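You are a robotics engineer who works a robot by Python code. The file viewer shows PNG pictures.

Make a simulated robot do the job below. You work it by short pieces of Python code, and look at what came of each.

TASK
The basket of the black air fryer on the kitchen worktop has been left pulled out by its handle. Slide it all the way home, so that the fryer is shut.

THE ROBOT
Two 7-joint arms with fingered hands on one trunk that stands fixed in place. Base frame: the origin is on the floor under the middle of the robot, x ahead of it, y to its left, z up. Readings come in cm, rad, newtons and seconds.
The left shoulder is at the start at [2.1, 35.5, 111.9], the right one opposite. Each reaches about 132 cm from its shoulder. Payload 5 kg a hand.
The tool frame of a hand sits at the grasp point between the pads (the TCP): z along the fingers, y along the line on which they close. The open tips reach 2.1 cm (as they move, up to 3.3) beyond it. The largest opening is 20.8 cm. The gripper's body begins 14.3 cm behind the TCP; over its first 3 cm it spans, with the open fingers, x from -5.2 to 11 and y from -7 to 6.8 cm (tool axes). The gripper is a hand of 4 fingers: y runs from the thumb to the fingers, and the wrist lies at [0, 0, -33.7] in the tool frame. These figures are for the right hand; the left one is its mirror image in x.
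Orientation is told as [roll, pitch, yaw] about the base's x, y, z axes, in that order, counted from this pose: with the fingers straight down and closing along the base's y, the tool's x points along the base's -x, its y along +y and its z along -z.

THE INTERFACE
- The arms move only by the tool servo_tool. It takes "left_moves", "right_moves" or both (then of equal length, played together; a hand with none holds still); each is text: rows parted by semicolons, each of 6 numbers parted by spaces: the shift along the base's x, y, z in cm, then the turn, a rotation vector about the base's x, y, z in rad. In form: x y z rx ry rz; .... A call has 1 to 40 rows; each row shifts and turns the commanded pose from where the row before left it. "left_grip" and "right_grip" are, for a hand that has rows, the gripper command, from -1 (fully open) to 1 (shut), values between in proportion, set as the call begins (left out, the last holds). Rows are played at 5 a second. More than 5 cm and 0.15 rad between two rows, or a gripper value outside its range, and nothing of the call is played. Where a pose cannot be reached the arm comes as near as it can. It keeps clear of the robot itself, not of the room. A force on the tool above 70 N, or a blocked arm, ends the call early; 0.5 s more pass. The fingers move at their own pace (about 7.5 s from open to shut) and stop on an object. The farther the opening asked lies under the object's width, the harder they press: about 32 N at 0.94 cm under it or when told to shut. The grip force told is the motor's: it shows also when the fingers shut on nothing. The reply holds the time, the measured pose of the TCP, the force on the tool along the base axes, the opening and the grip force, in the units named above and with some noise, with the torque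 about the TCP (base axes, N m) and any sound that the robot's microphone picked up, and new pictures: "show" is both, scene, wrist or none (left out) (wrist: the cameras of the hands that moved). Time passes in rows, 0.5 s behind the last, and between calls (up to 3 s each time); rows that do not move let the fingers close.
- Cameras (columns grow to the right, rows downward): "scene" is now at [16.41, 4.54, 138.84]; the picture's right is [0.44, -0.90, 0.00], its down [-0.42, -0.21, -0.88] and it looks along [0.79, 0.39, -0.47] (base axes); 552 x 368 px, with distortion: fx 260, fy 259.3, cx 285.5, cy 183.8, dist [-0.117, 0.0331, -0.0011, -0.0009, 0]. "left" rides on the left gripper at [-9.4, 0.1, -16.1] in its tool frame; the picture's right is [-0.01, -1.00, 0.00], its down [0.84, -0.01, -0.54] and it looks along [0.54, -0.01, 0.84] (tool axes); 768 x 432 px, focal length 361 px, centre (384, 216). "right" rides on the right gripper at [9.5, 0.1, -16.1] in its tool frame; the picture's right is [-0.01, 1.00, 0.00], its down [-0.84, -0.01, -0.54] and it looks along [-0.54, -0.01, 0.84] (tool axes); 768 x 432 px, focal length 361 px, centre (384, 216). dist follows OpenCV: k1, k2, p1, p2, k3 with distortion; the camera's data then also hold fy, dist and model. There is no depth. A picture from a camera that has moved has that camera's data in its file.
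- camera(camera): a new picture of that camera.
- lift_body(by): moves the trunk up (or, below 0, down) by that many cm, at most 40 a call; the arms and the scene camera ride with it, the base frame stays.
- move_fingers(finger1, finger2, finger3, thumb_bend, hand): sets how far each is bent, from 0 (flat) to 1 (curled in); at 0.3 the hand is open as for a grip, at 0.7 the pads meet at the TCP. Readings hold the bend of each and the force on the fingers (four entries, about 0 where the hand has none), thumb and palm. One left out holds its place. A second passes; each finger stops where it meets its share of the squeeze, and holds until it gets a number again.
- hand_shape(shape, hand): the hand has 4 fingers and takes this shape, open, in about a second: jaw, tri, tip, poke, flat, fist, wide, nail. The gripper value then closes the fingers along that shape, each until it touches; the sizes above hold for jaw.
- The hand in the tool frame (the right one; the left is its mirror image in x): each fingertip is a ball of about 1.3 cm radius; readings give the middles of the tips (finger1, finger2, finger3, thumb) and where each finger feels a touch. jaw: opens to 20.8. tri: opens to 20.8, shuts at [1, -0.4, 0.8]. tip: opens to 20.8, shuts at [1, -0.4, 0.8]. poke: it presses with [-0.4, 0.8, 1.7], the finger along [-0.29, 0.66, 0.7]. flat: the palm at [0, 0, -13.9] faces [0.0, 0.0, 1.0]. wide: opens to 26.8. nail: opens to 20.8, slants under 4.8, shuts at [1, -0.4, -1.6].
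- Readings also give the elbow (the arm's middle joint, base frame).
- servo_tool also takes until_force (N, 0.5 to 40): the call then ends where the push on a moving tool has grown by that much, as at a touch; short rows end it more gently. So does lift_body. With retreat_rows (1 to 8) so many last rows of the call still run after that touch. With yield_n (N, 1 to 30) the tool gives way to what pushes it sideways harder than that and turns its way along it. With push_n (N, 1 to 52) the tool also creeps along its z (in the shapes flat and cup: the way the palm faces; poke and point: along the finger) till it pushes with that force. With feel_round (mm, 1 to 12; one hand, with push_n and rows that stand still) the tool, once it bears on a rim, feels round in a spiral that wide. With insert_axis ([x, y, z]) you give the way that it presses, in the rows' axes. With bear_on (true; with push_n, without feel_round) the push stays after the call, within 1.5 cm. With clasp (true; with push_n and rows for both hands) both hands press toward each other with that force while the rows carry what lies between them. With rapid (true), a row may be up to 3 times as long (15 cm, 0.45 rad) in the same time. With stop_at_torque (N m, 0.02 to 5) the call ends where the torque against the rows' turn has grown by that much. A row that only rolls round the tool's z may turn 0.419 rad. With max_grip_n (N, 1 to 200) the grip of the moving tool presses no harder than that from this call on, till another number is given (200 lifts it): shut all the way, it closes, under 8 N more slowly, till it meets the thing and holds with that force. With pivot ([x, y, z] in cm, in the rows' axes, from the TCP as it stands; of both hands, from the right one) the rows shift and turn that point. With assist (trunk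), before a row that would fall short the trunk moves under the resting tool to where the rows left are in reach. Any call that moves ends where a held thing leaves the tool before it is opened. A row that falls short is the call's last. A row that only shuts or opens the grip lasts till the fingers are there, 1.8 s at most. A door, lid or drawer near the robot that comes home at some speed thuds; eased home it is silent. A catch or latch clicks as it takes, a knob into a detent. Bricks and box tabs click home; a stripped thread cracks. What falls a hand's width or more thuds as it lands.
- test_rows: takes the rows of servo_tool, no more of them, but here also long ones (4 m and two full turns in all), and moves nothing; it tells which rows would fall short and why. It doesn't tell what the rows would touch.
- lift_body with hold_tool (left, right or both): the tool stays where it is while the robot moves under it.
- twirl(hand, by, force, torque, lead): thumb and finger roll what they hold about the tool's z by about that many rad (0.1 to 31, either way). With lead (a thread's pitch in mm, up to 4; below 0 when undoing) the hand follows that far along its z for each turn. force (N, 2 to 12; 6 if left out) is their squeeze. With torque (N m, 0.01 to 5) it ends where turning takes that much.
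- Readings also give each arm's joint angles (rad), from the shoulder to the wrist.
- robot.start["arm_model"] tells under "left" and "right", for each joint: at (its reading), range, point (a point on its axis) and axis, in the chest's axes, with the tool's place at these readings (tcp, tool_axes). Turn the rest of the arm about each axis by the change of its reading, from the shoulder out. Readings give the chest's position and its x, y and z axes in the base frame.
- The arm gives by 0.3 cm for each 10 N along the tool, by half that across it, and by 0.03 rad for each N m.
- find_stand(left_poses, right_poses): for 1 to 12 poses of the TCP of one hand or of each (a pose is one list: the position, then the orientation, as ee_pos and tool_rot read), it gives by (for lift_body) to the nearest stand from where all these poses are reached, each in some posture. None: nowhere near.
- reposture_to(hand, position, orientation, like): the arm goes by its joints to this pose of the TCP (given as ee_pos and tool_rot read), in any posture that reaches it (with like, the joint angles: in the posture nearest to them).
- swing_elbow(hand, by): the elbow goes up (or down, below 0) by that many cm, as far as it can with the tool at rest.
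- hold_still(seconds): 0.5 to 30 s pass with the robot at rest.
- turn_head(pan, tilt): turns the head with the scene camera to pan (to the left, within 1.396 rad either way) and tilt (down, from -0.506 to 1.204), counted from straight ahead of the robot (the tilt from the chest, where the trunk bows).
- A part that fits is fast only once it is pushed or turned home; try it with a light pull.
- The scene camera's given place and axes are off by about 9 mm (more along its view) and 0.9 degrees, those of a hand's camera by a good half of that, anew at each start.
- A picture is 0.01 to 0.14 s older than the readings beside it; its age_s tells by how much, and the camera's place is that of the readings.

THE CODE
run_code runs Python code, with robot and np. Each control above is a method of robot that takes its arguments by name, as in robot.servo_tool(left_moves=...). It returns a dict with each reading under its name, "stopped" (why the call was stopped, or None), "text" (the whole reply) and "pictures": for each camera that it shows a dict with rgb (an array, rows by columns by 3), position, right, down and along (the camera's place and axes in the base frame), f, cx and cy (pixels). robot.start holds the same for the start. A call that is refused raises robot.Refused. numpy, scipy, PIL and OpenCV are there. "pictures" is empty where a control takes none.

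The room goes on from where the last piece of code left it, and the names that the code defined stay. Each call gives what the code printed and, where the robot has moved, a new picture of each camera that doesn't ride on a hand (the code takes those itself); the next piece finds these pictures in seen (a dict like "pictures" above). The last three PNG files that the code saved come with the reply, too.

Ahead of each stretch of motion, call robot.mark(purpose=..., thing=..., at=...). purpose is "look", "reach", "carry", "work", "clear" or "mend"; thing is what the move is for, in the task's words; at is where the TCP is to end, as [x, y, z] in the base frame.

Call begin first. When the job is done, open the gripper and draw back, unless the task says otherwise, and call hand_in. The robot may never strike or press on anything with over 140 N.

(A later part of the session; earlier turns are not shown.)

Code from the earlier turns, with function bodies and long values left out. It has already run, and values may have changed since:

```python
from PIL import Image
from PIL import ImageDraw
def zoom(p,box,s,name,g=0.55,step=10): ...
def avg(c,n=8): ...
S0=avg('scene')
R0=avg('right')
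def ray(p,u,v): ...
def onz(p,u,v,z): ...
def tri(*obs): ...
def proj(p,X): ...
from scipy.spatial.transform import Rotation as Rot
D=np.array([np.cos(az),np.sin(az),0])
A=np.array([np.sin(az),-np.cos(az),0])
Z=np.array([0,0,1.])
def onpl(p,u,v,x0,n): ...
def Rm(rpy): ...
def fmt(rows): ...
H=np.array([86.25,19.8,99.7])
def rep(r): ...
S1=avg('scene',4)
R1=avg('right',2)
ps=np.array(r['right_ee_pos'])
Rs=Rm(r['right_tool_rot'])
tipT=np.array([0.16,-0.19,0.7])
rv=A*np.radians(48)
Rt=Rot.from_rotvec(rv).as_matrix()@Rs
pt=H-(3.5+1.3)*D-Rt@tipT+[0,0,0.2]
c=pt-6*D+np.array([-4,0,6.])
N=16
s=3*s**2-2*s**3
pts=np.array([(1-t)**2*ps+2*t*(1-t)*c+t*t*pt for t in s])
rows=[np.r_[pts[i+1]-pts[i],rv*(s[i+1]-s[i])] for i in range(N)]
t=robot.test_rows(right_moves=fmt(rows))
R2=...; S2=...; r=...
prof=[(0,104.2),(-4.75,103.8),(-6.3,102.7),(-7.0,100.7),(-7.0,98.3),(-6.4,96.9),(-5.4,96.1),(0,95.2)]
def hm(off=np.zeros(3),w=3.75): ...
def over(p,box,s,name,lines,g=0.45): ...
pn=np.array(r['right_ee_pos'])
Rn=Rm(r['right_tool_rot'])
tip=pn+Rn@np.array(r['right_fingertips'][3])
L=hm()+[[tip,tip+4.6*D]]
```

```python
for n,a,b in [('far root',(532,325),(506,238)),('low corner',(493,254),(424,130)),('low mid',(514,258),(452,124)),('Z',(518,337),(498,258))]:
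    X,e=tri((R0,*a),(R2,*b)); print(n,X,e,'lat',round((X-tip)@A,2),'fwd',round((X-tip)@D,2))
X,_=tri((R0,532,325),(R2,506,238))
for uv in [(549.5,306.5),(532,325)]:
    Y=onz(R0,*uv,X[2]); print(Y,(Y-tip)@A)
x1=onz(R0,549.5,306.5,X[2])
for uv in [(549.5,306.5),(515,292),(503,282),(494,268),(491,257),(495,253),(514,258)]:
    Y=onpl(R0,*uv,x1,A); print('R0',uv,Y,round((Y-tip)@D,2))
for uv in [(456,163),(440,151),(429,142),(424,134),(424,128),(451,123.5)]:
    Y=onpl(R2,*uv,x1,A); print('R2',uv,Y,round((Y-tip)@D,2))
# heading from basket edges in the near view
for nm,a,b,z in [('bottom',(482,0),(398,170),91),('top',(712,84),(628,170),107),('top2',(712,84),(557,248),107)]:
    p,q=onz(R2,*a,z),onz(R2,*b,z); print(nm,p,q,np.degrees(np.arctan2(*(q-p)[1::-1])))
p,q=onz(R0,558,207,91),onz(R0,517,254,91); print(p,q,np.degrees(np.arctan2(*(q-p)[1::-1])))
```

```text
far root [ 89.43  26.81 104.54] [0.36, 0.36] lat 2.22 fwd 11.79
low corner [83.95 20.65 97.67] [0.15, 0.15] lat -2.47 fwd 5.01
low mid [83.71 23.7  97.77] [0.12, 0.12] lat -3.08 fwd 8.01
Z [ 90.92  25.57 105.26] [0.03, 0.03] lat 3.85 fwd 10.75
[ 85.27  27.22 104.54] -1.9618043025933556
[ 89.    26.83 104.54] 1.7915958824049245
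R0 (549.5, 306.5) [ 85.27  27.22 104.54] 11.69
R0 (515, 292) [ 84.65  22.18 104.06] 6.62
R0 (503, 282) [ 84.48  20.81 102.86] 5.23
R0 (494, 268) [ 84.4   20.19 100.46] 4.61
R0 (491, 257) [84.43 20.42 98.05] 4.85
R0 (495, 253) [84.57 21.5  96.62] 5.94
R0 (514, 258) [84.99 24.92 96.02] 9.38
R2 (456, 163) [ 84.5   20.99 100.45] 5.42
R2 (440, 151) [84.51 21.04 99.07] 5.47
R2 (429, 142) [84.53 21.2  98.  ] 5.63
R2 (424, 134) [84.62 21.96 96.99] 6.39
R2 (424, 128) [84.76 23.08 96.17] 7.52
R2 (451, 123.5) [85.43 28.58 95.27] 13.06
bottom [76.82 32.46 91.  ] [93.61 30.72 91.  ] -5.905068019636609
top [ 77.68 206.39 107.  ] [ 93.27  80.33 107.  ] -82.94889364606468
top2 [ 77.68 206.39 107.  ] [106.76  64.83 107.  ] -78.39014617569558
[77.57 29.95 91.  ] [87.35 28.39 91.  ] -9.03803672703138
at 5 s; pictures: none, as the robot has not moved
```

```python
pn=np.array(r['right_ee_pos']); p_pre=pn.copy()
robot.mark(purpose='work',thing='basket of the air fryer',at=[float(v) for v in pn+18*D])
rows=[np.r_[0.5*D-(0.04*A if i<5 else 0),0,0,0] for i in range(26)]
r=robot.servo_tool(right_moves=fmt(rows),until_force=15); rep(r)
S3=avg('scene',6); zoom(S3,(190,95,400,235),6,'s.png')
R3=avg('right',4); zoom(R3,(0,0,768,432),2,'r.png',g=0.6,step=50)
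```

```text
stopped None
time_s: 10.9
right_ee_pos: [87.11, 27.69, 100.62]
right_tool_rot: [0.786, -0.316, 0.176]
right_wrist_force: [-0.8, -0.5, 0.7]
right_torque: [-0.07, 0.01, 0.02]
right_gripper_width: 0.01
right_grip_force: 0.1
right_shape: poke
right_bend: [0.8, 0.81, 0.81, 0.3]
right_finger forces: [0.1, 0.0, 0.0, 0.1, 1.8, 0.1]
right_fingertips: [[2.88, 1.76, -5.34], [-2.92, 1.78, -5.27], [-2.9, -1.76, -5.31], [0.07, 0.08, 0.9]]
right_touch: [-, -, -, [0.23, 0.22, 2.5]]
right_joint angles: [1.648, 0.002, -1.431, 0.92, -1.145, 1.012, 2.087]
right_elbow: [52.9, -31.68, 116.18]
right joints allow a turn about the tool's z of: [1.047, -5.061]
trunk travel left (down, up): [-49.7, 12.4]
chest position: [0.16, -0.07, 111.99]
chest axes: [[1.0, 0.0, -0.0051], [0.0, 1.0, 0.0], [0.0051, 0.0, 1.0]]
head pan, tilt: [0.459, 0.492]
at 11 s; pictures: scene, s.png, r.png
```

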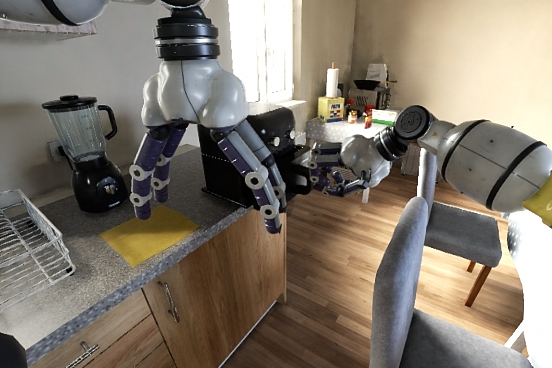

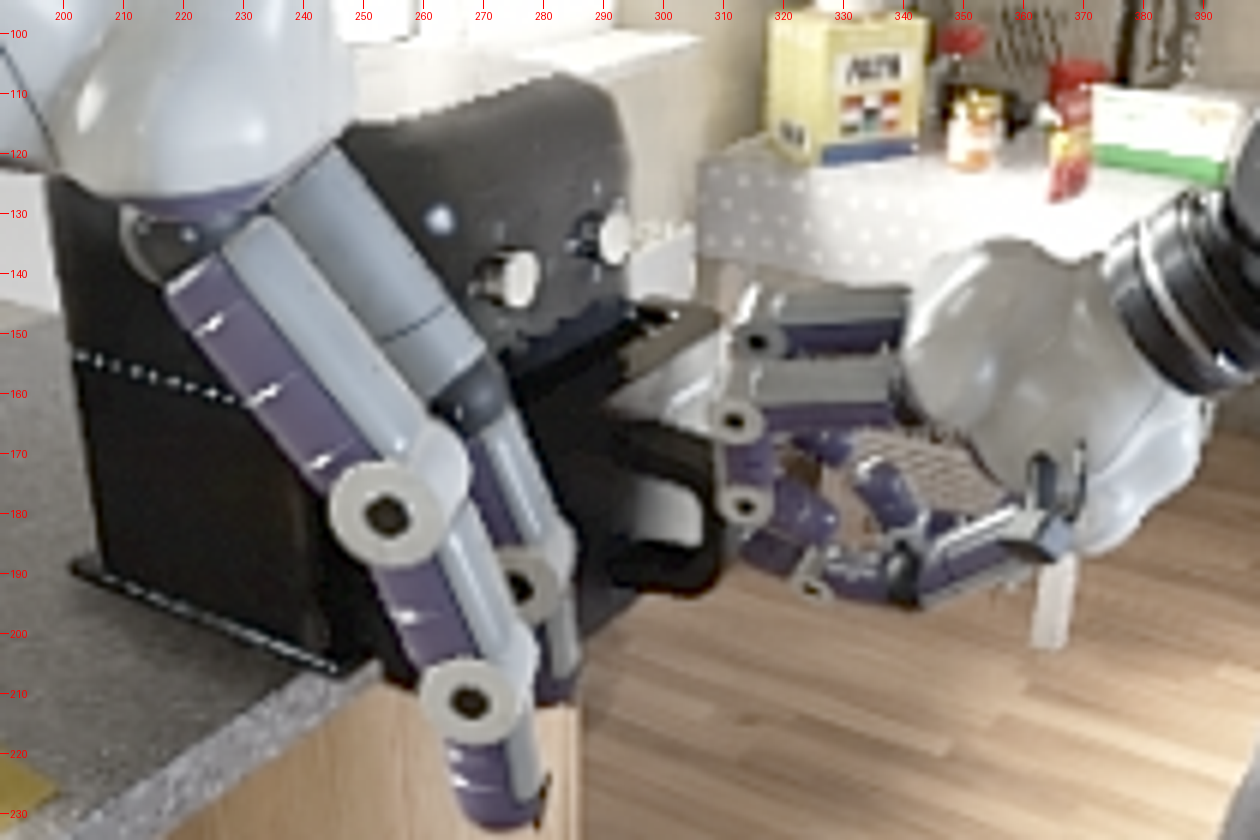

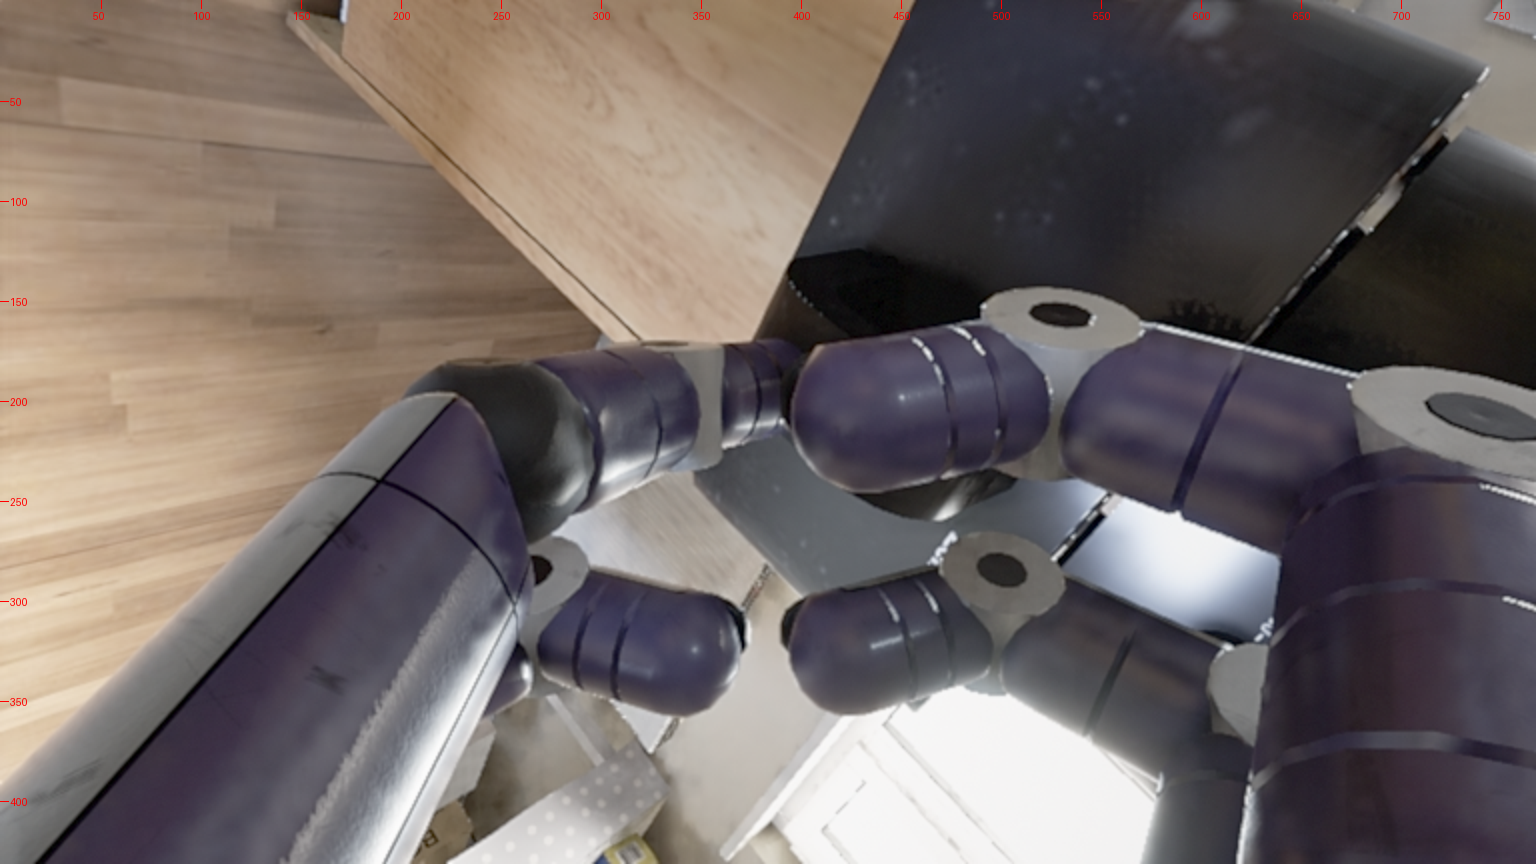

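```python
pn=np.array(r['right_ee_pos'])
robot.mark(purpose='work',thing='basket of the air fryer',at=[float(v) for v in pn+6*D])
rows=[np.r_[d*D,0,0,0] for d in [0.5]*7+[0.25]*16]
print(robot.test_rows(right_moves=fmt(rows))['text'])
r=robot.servo_tool(right_moves=fmt(rows),until_force=10); rep(r)
print('moved',(np.array(r['right_ee_pos'])-pn)@D)
S4=avg('scene',6); zoom(S4,(190,95,400,235),6,'s.png')
R4=avg('right',4); zoom(R4,(0,0,768,432),2,'r.png',g=0.6,step=50)
```

```text
every row is in reach
right fingertips at the last pose, as now bent (base frame): [[84.2, 32.0, 104.4], [89.6, 33.0, 106.2], [90.8, 30.7, 103.8], [88.0, 36.0, 100.0]]
stopped stopped in row 16 (right hand): the force on the tool changed by as much as was asked; the commanded pose now lies on the row's line, as far along as the tool got
time_s: 14.7
right_ee_pos: [87.8, 32.42, 100.62]
right_tool_rot: [0.783, -0.312, 0.176]
right_wrist_force: [-1.0, -4.6, 1.4]
right_torque: [-0.07, 0.04, 0.03]
right_gripper_width: 0.01
right_grip_force: 0.1
right_shape: poke
right_bend: [0.8, 0.81, 0.81, 0.3]
right_finger forces: [0.1, 0.0, 0.0, 0.1, 5.3, 0.0]
right_fingertips: [[2.88, 1.76, -5.34], [-2.92, 1.78, -5.27], [-2.9, -1.76, -5.31], [0.04, -0.04, 0.93]]
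right_touch: [-, -, -, [-0.14, 0.15, 2.46]]
right_joint angles: [1.655, -0.127, -1.422, 0.745, -1.134, 1.033, 2.037]
right_elbow: [51.97, -25.47, 116.2]
right joints allow a turn about the tool's z of: [1.047, -5.061]
trunk travel left (down, up): [-49.7, 12.4]
chest position: [0.15, -0.09, 111.99]
chest axes: [[1.0, 0.0001, -0.005], [-0.0001, 1.0, 0.0002], [0.005, -0.0002, 1.0]]
head pan, tilt: [0.459, 0.492]
heard: click
stopped in row 16 (right hand): the force on the tool changed by as much as was asked; the commanded pose now lies on the row's line, as far along as the tool got
moved 4.778833144213005
at 15 s; pictures: scene, s.png, r.png
```

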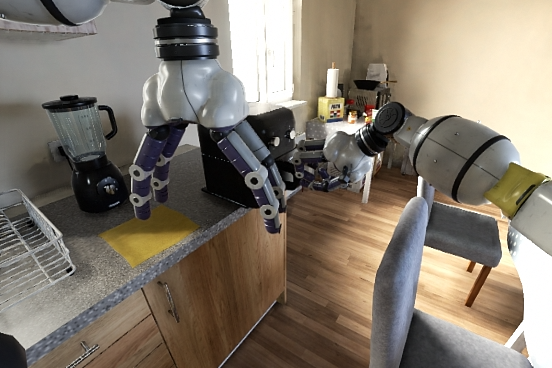

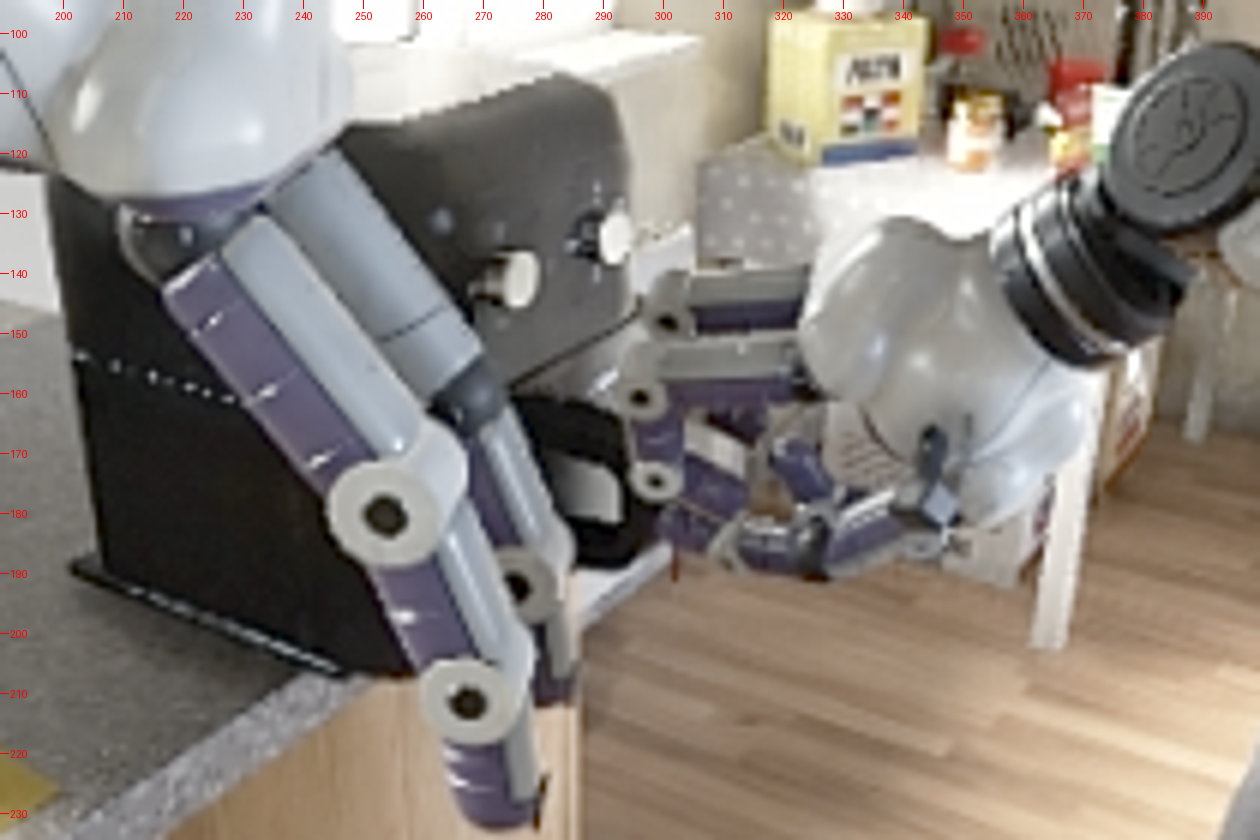

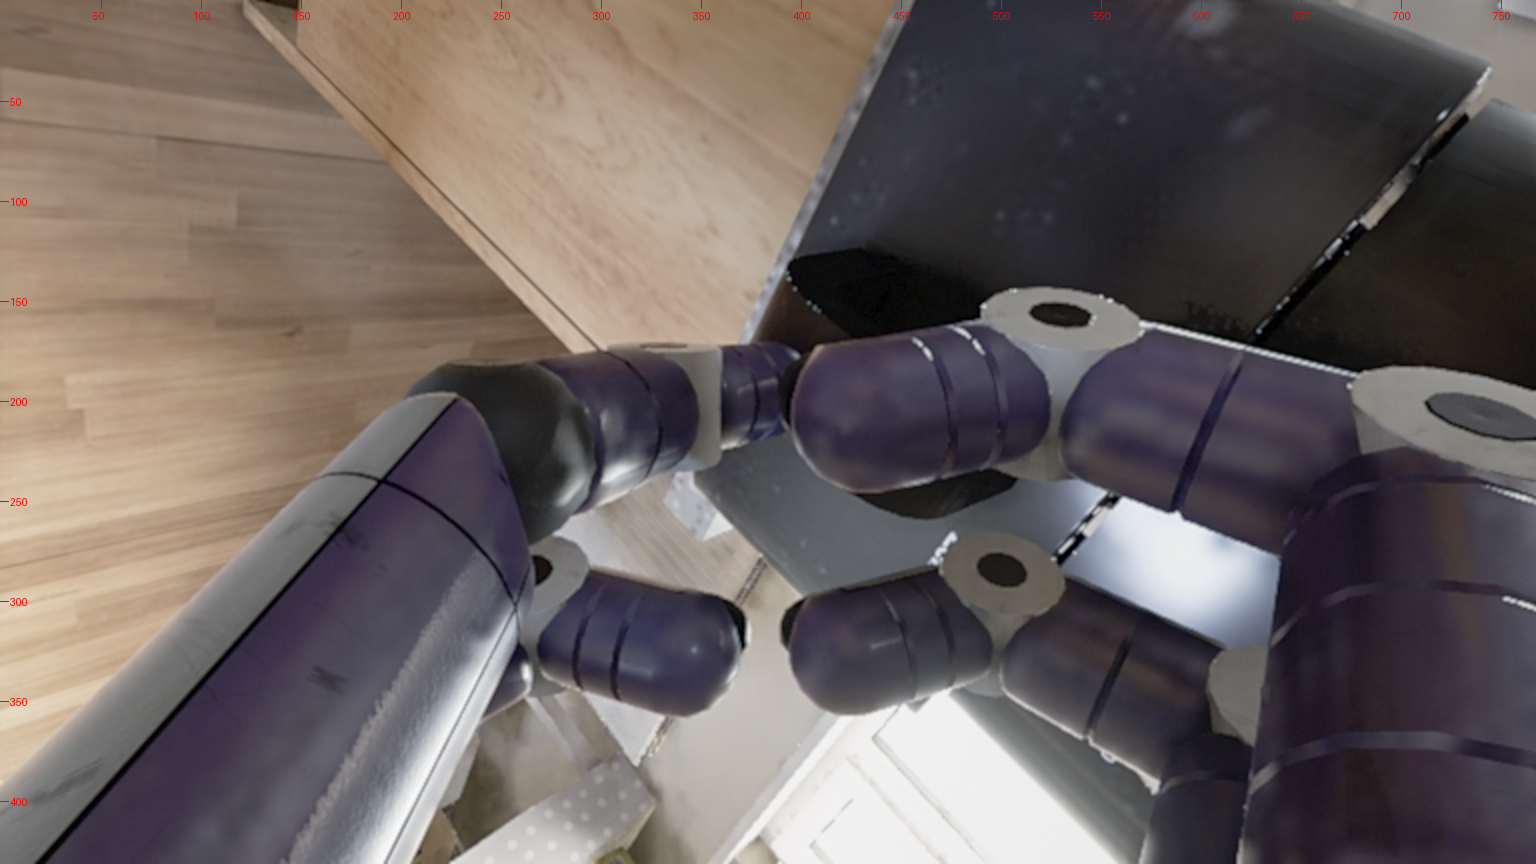

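```python
S4=avg('scene',16)
ims=[zoom(p,(225,130,345,225),6,'t.png',g=0.35) for p in (S0,S3,S4)]
W=Image.new('RGB',(1440,1140))
for i,im in enumerate(ims): W.paste(im,((i%2)*720,(i//2)*570))
W.paste(zoom(S4,(268,135,308,166),18,'t.png',g=0.6),(720,570))
W.save('cmp.png')
R4=avg('right',10)
zoom(R4,(600,0,768,200),6,'r.png',g=0.45)
zoom(R4,(480,220,660,420),6,'r2.png',g=0.6)
```

```text
at 15 s; pictures: cmp.png, r.png, r2.png
```

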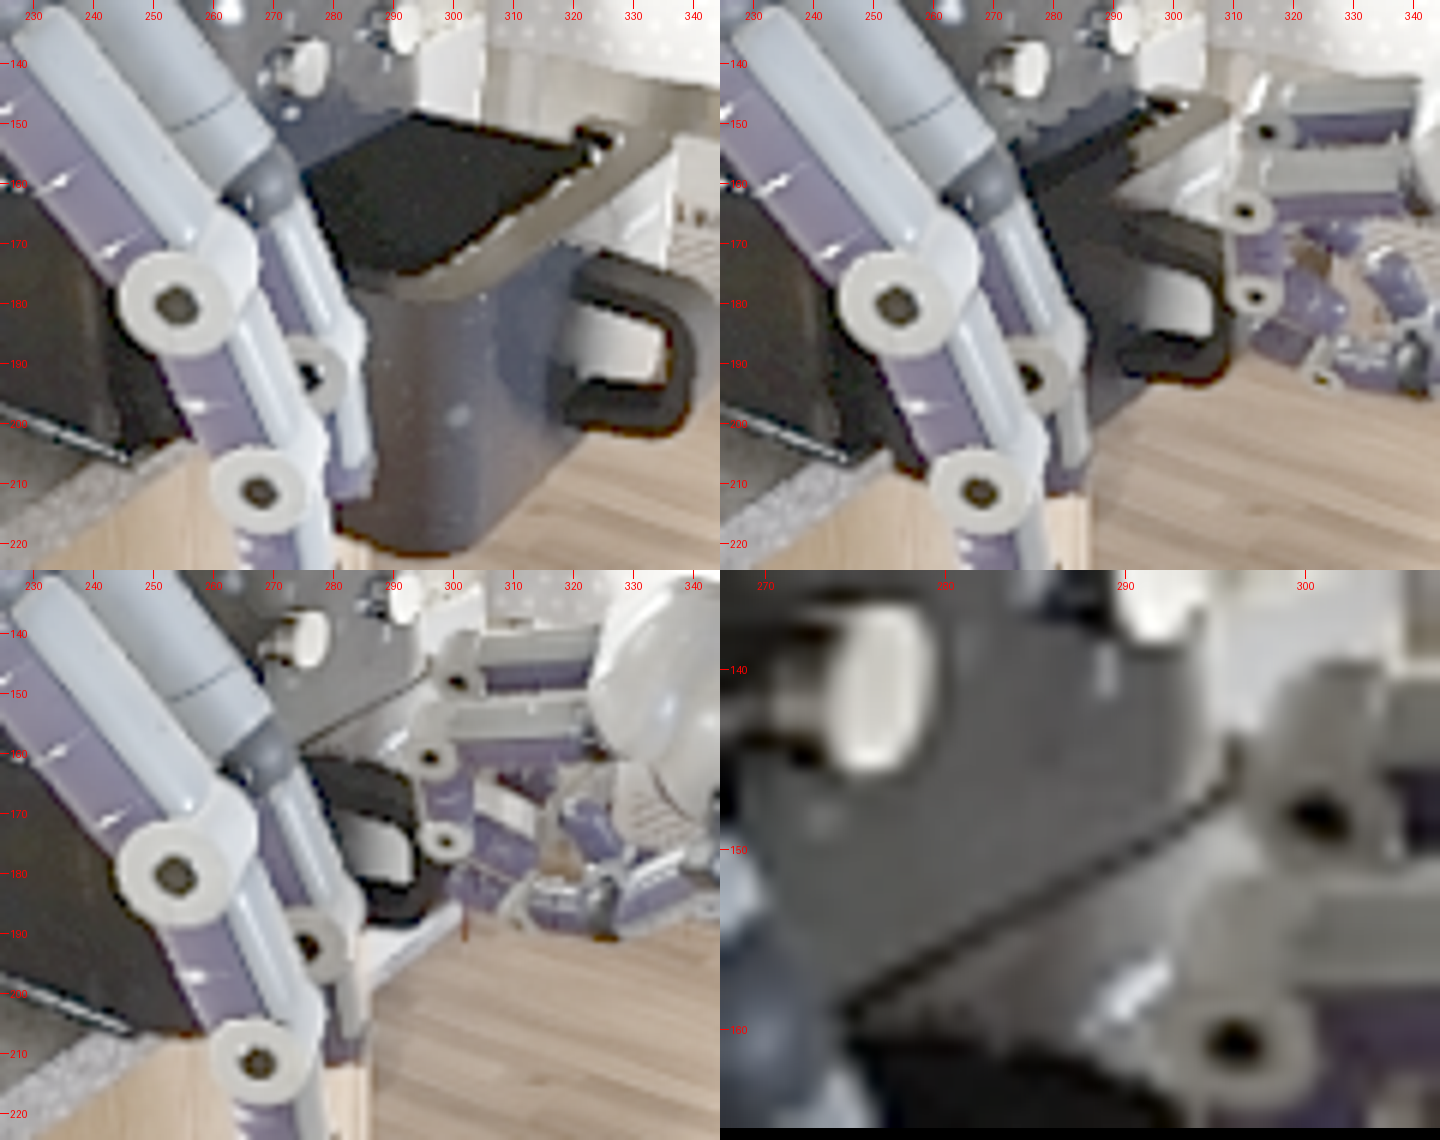

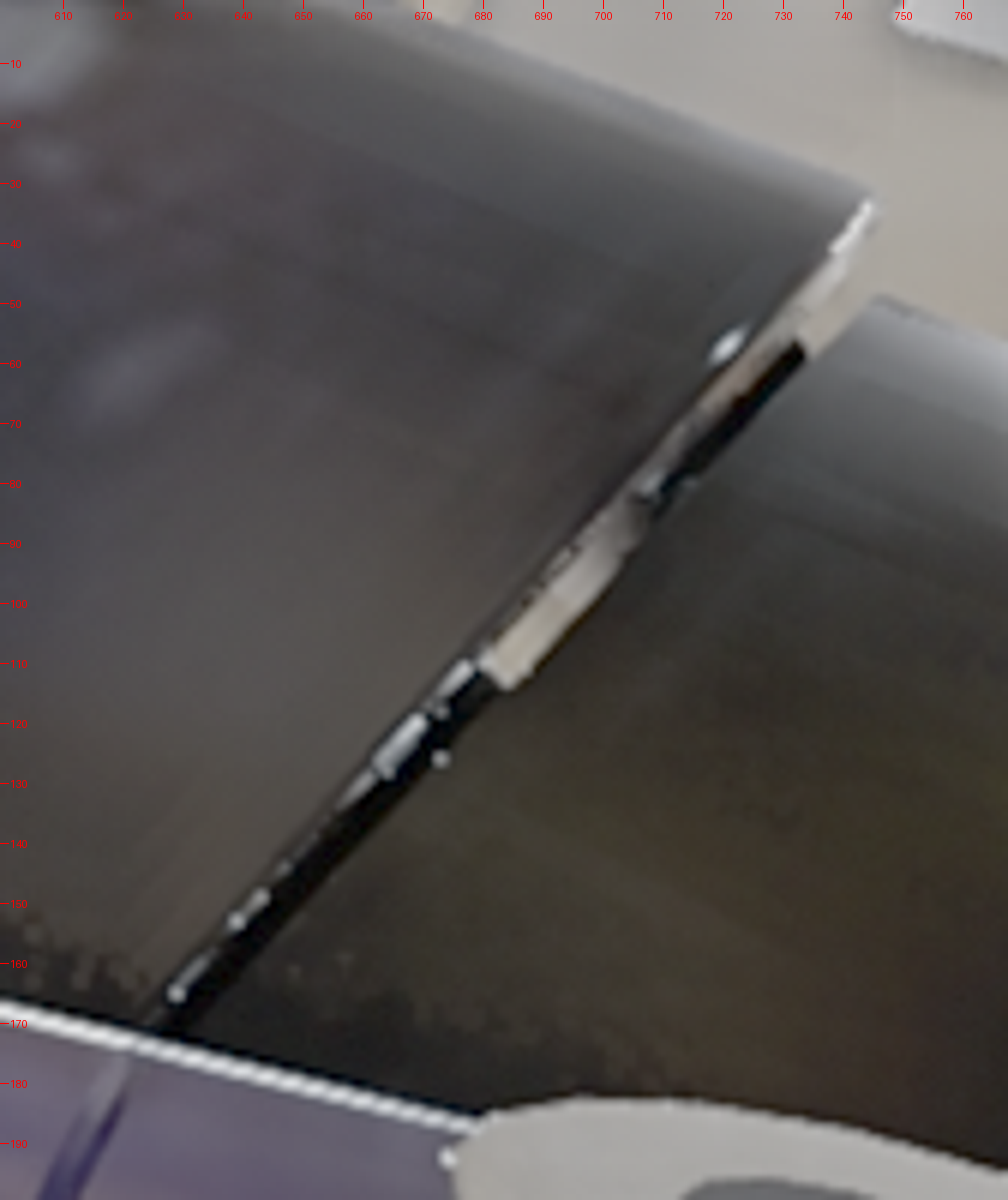

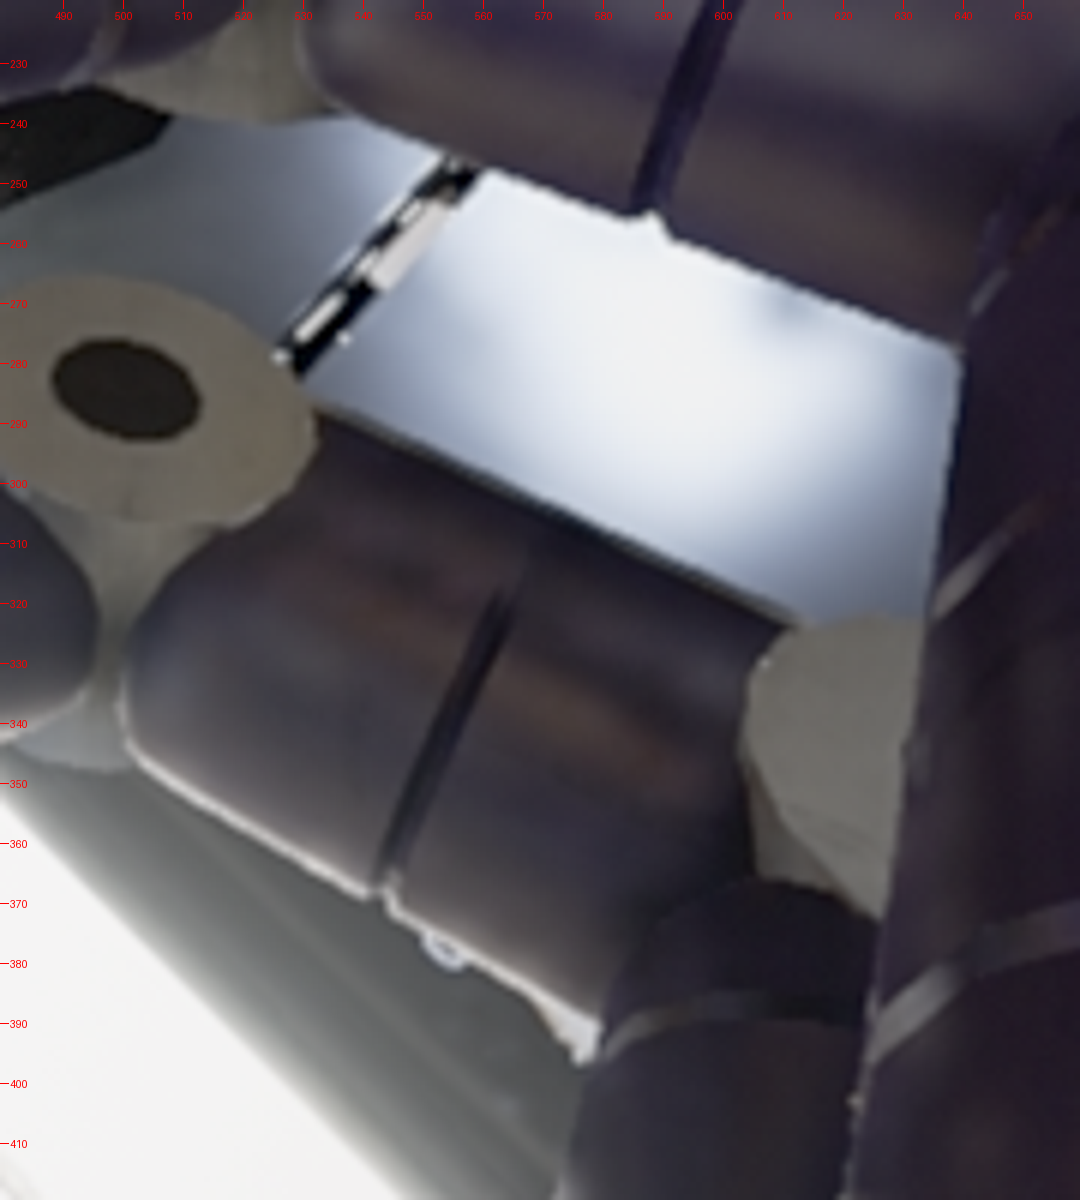

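```python
pn=np.array(r['right_ee_pos'])
robot.mark(purpose='work',thing='basket of the air fryer',at=[float(v) for v in pn+0.3*D])
r=robot.servo_tool(right_moves=fmt([np.r_[0.12*D,0,0,0]]*8),until_force=11); rep(r)
print('moved',(np.array(r['right_ee_pos'])-pn)@D)
S5=avg('scene',10); R5=avg('right',6)
W=Image.new('RGB',(1440,780))
for i,p in enumerate((S4,S5)): W.paste(zoom(p,(190,95,310,225),6,'t.png',g=0.45),(i*720,0))
W.save('cmp.png')
zoom(R5,(600,0,768,200),6,'r.png',g=0.45)
```

```text
stopped stopped in row 7 (right hand): the force on the tool changed by as much as was asked; the commanded pose now lies on the row's line, as far along as the tool got
time_s: 16.5
right_ee_pos: [87.83, 32.44, 100.61]
right_tool_rot: [0.78, -0.312, 0.177]
right_wrist_force: [-3.0, -6.3, 0.1]
right_torque: [-0.09, 0.03, 0.01]
right_gripper_width: 0.01
right_grip_force: 0.0
right_shape: poke
right_bend: [0.8, 0.81, 0.81, 0.3]
right_finger forces: [0.0, 0.1, 0.0, 0.0, 6.4, 0.0]
right_fingertips: [[2.88, 1.76, -5.34], [-2.92, 1.78, -5.27], [-2.9, -1.76, -5.31], [0.04, -0.04, 0.93]]
right_touch: [-, -, -, [-0.02, 0.06, 2.46]]
right_joint angles: [1.656, -0.129, -1.422, 0.74, -1.133, 1.037, 2.035]
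right_elbow: [52.02, -25.28, 116.72]
right joints allow a turn about the tool's z of: [1.047, -5.061]
trunk travel left (down, up): [-49.7, 12.4]
chest position: [0.15, -0.09, 111.99]
chest axes: [[1.0, 0.0005, -0.005], [-0.0005, 1.0, 0.0002], [0.005, -0.0002, 1.0]]
head pan, tilt: [0.459, 0.49]
stopped in row 7 (right hand): the force on the tool changed by as much as was asked; the commanded pose now lies on the row's line, as far along as the tool got
moved 0.023507003334977055
at 17 s; pictures: scene, t.png, cmp.png, r.png
```

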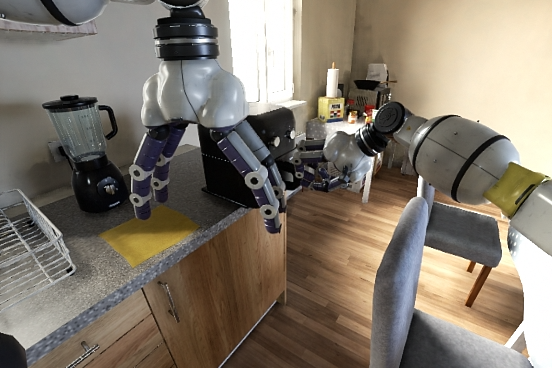

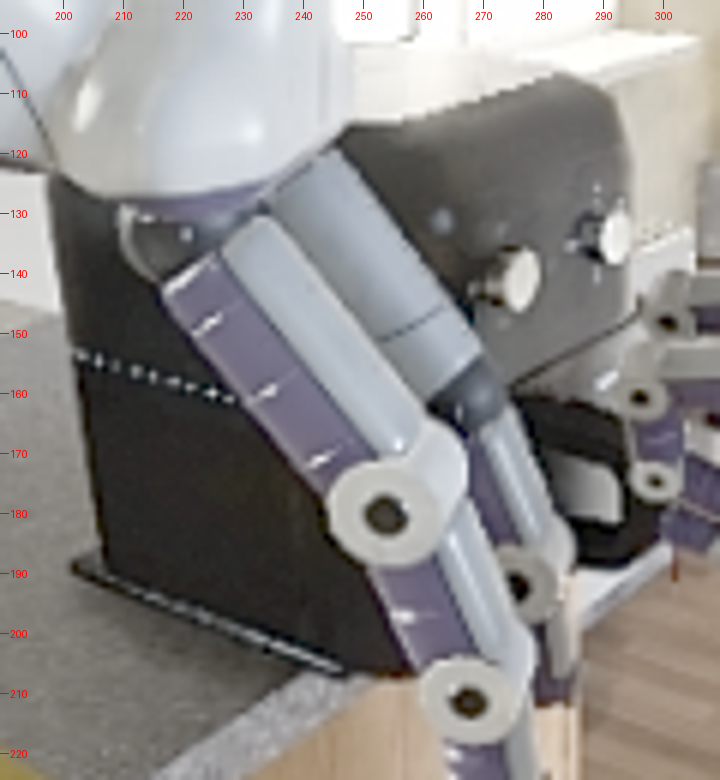

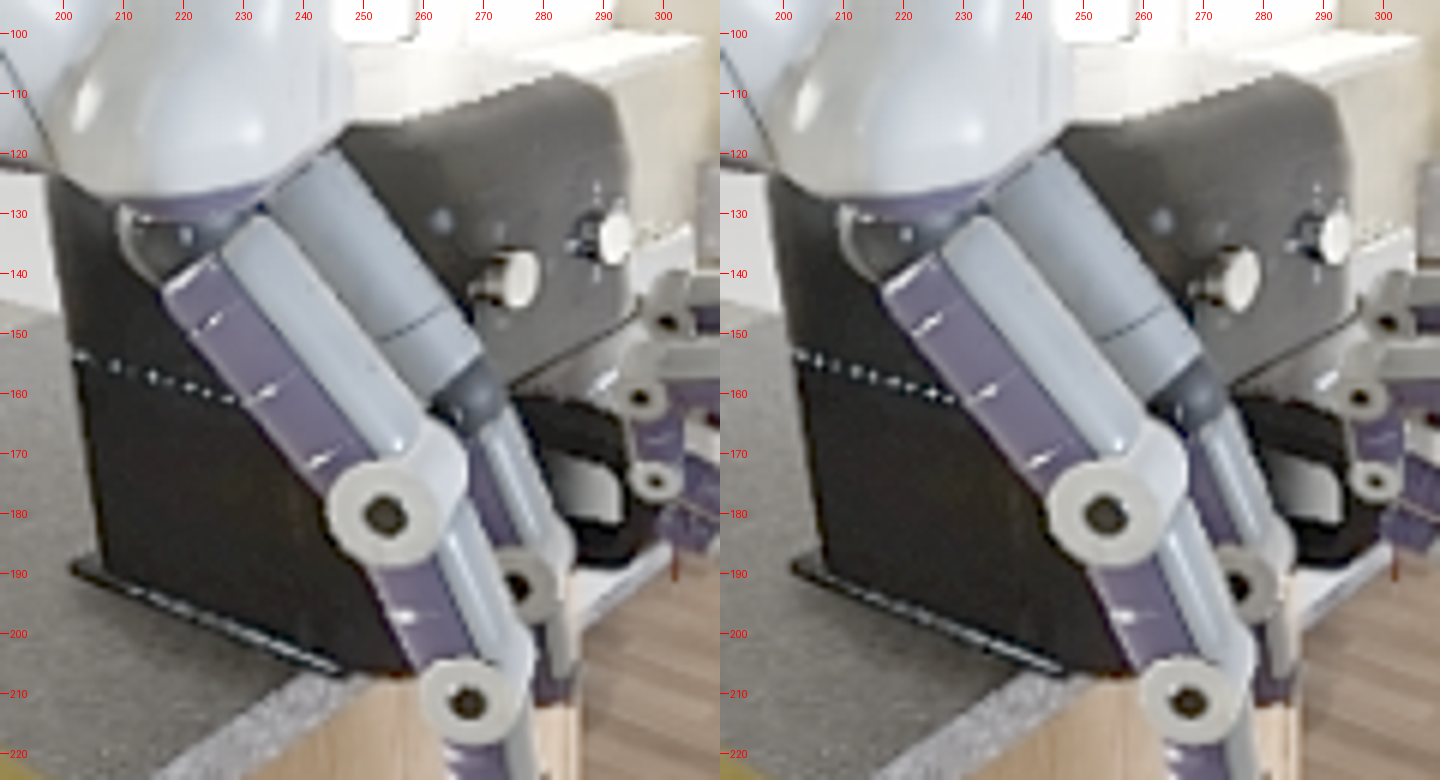

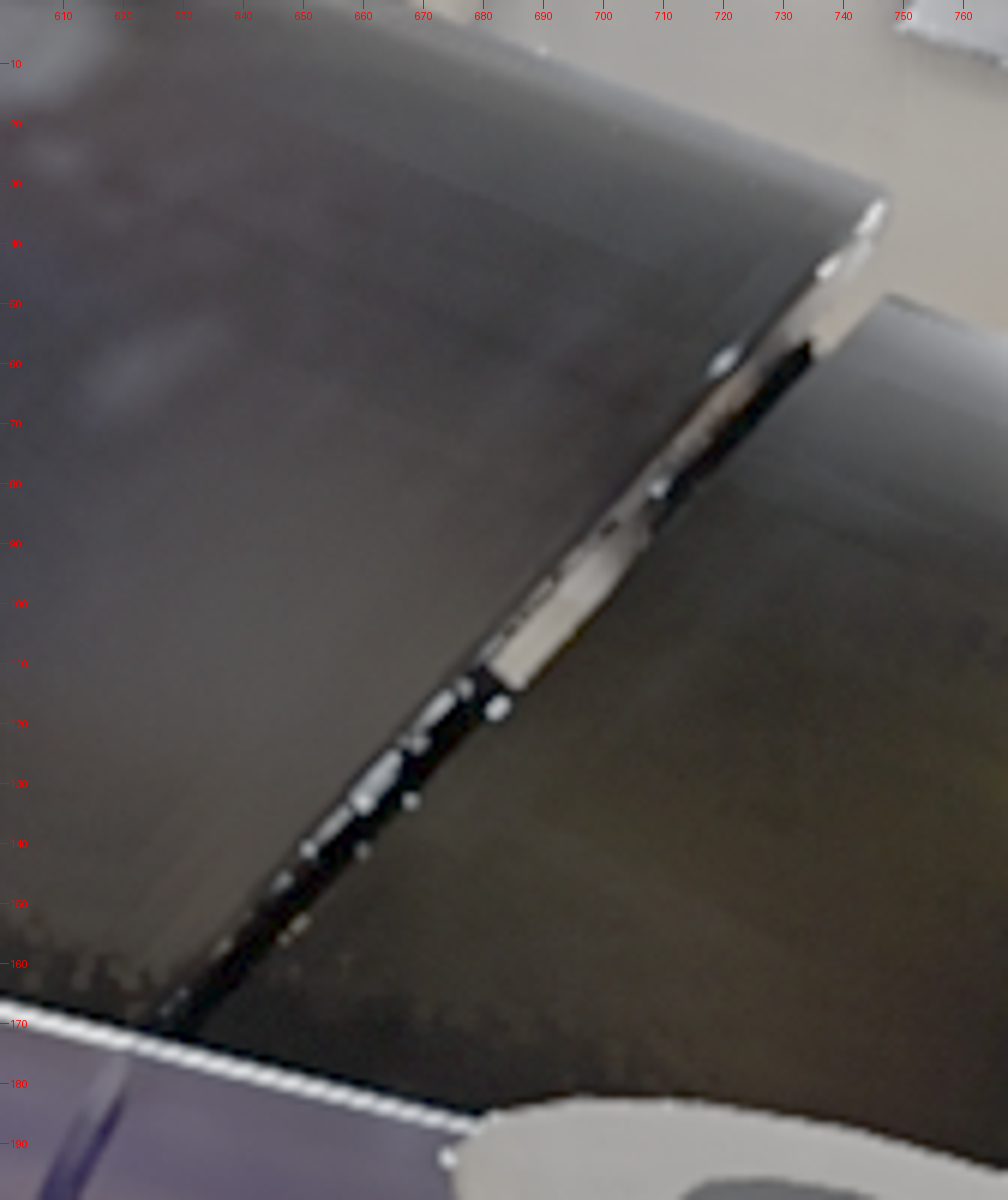

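```python
pn=np.array(r['right_ee_pos']); pe=pn-18*D+np.array([-3,0,13.]); c=pn-11*D
N=11; s=np.linspace(0,1,N+1); s=3*s**2-2*s**3
pts=np.array([(1-t)**2*pn+2*t*(1-t)*c+t*t*pe for t in s])
rows=[np.r_[pts[i+1]-pts[i],0,0,0] for i in range(N)]
robot.mark(purpose='clear',thing='basket of the air fryer',at=[float(v) for v in pe])
r=robot.servo_tool(right_moves=fmt(rows)); print(r['stopped'],r['right_ee_pos'],[l for l in r['text'].split('\n') if 'heard' in l])
if r['stopped'] is None:
    r=robot.hand_shape(shape='jaw',hand='right'); rep(r)
S6=avg('scene',10); R6=avg('right',4)
W=Image.new('RGB',(1440,780))
for i,p in enumerate((S5,S6)): W.paste(zoom(p,(190,95,310,225),6,'cmp.png',g=0.45),(i*720,0))
W.save('cmp.png')
zoom(R6,(0,0,768,432),2,'r.png',g=0.6,step=50)
```

```text
None [82.38, 14.95, 113.47] []
stopped None
time_s: 20.1
right_ee_pos: [82.4, 14.96, 113.48]
right_tool_rot: [0.791, -0.315, 0.181]
right_wrist_force: [0.0, 0.3, 0.6]
right_torque: [0.02, 0.01, 0.0]
right_gripper_width: 19.1
right_grip_force: 0.1
right_shape: jaw
right_bend: [0.33, 0.33, 0.33, 0.33]
right_finger forces: [0.0, 0.0, 0.0, 0.0, 0.1, 0.1]
right_fingertips: [[2.85, 10.99, 0.96], [-2.88, 11.03, 0.95], [-2.94, -10.98, 1.03], [2.72, -11.17, 1.06]]
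right_joint angles: [1.77, 0.258, -1.381, 1.203, -1.087, 1.115, 2.201]
right_elbow: [51.25, -44.96, 122.48]
trunk travel left (down, up): [-49.7, 12.4]
chest position: [0.16, -0.08, 111.99]
chest axes: [[1.0, 0.0, -0.0051], [0.0, 1.0, 0.0001], [0.0051, -0.0001, 1.0]]
head pan, tilt: [0.459, 0.49]
at 20 s; pictures: scene, cmp.png, r.png
```

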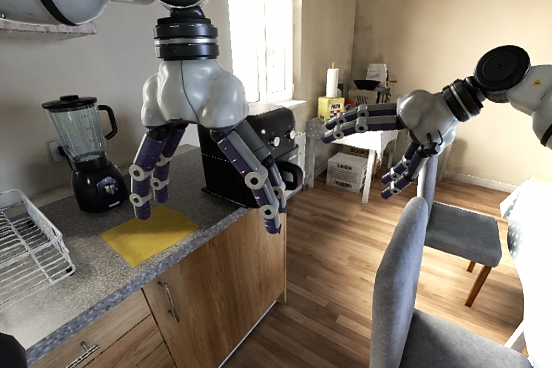

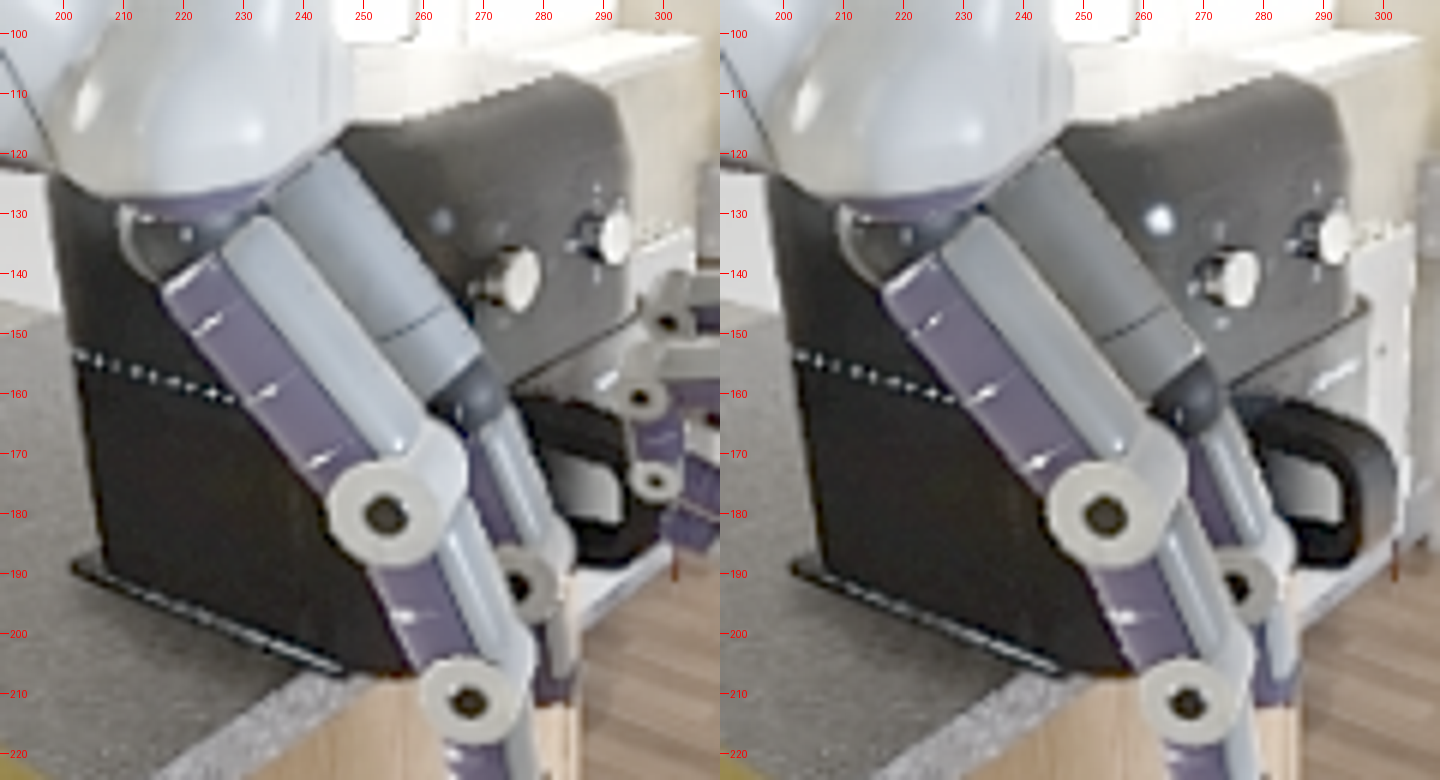

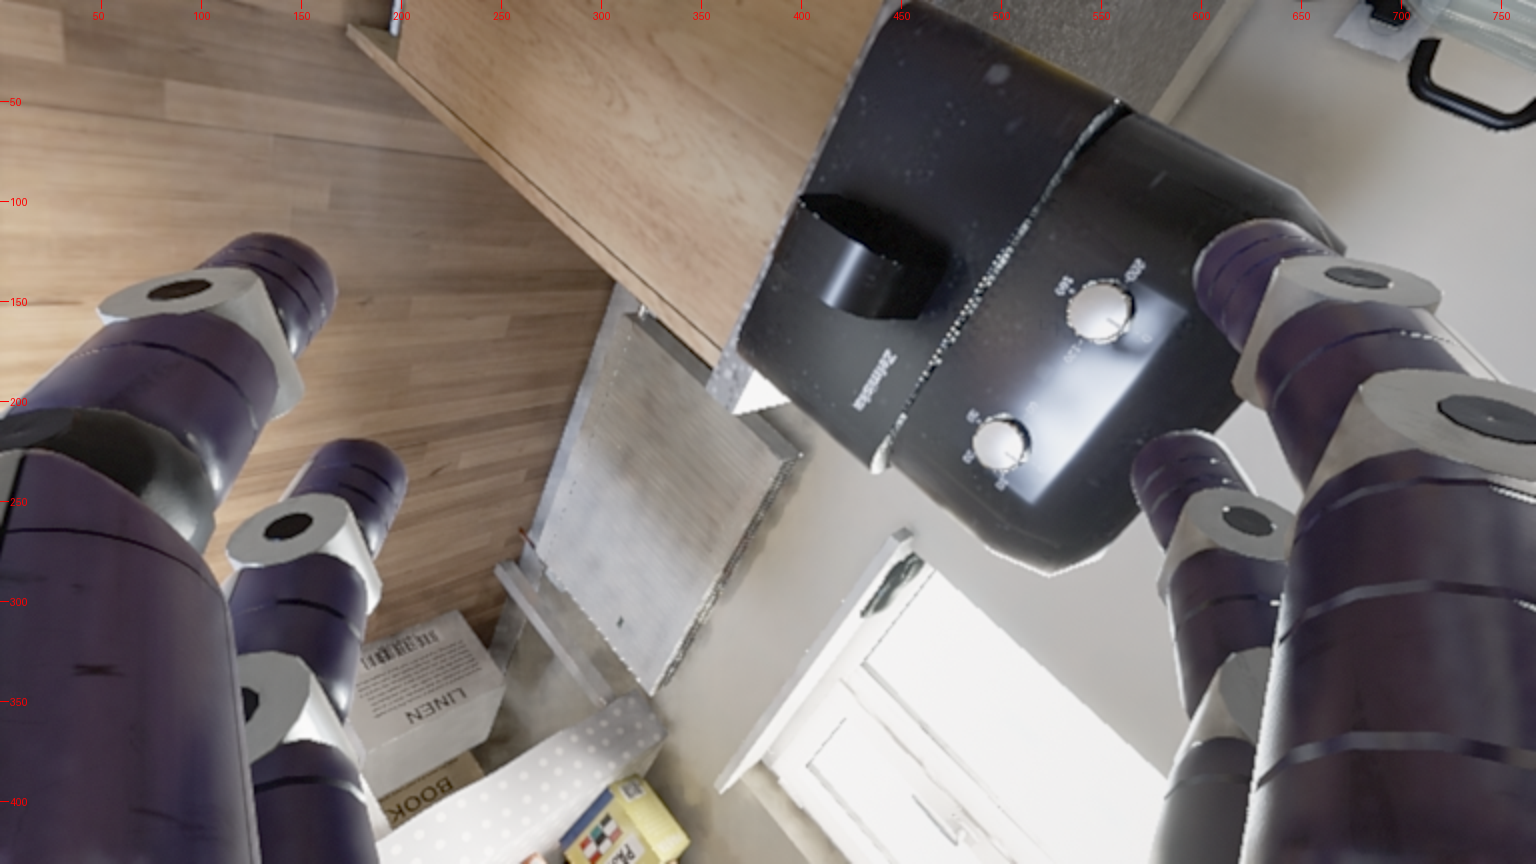

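Request:
hand_in()

```text
Handed in.
```

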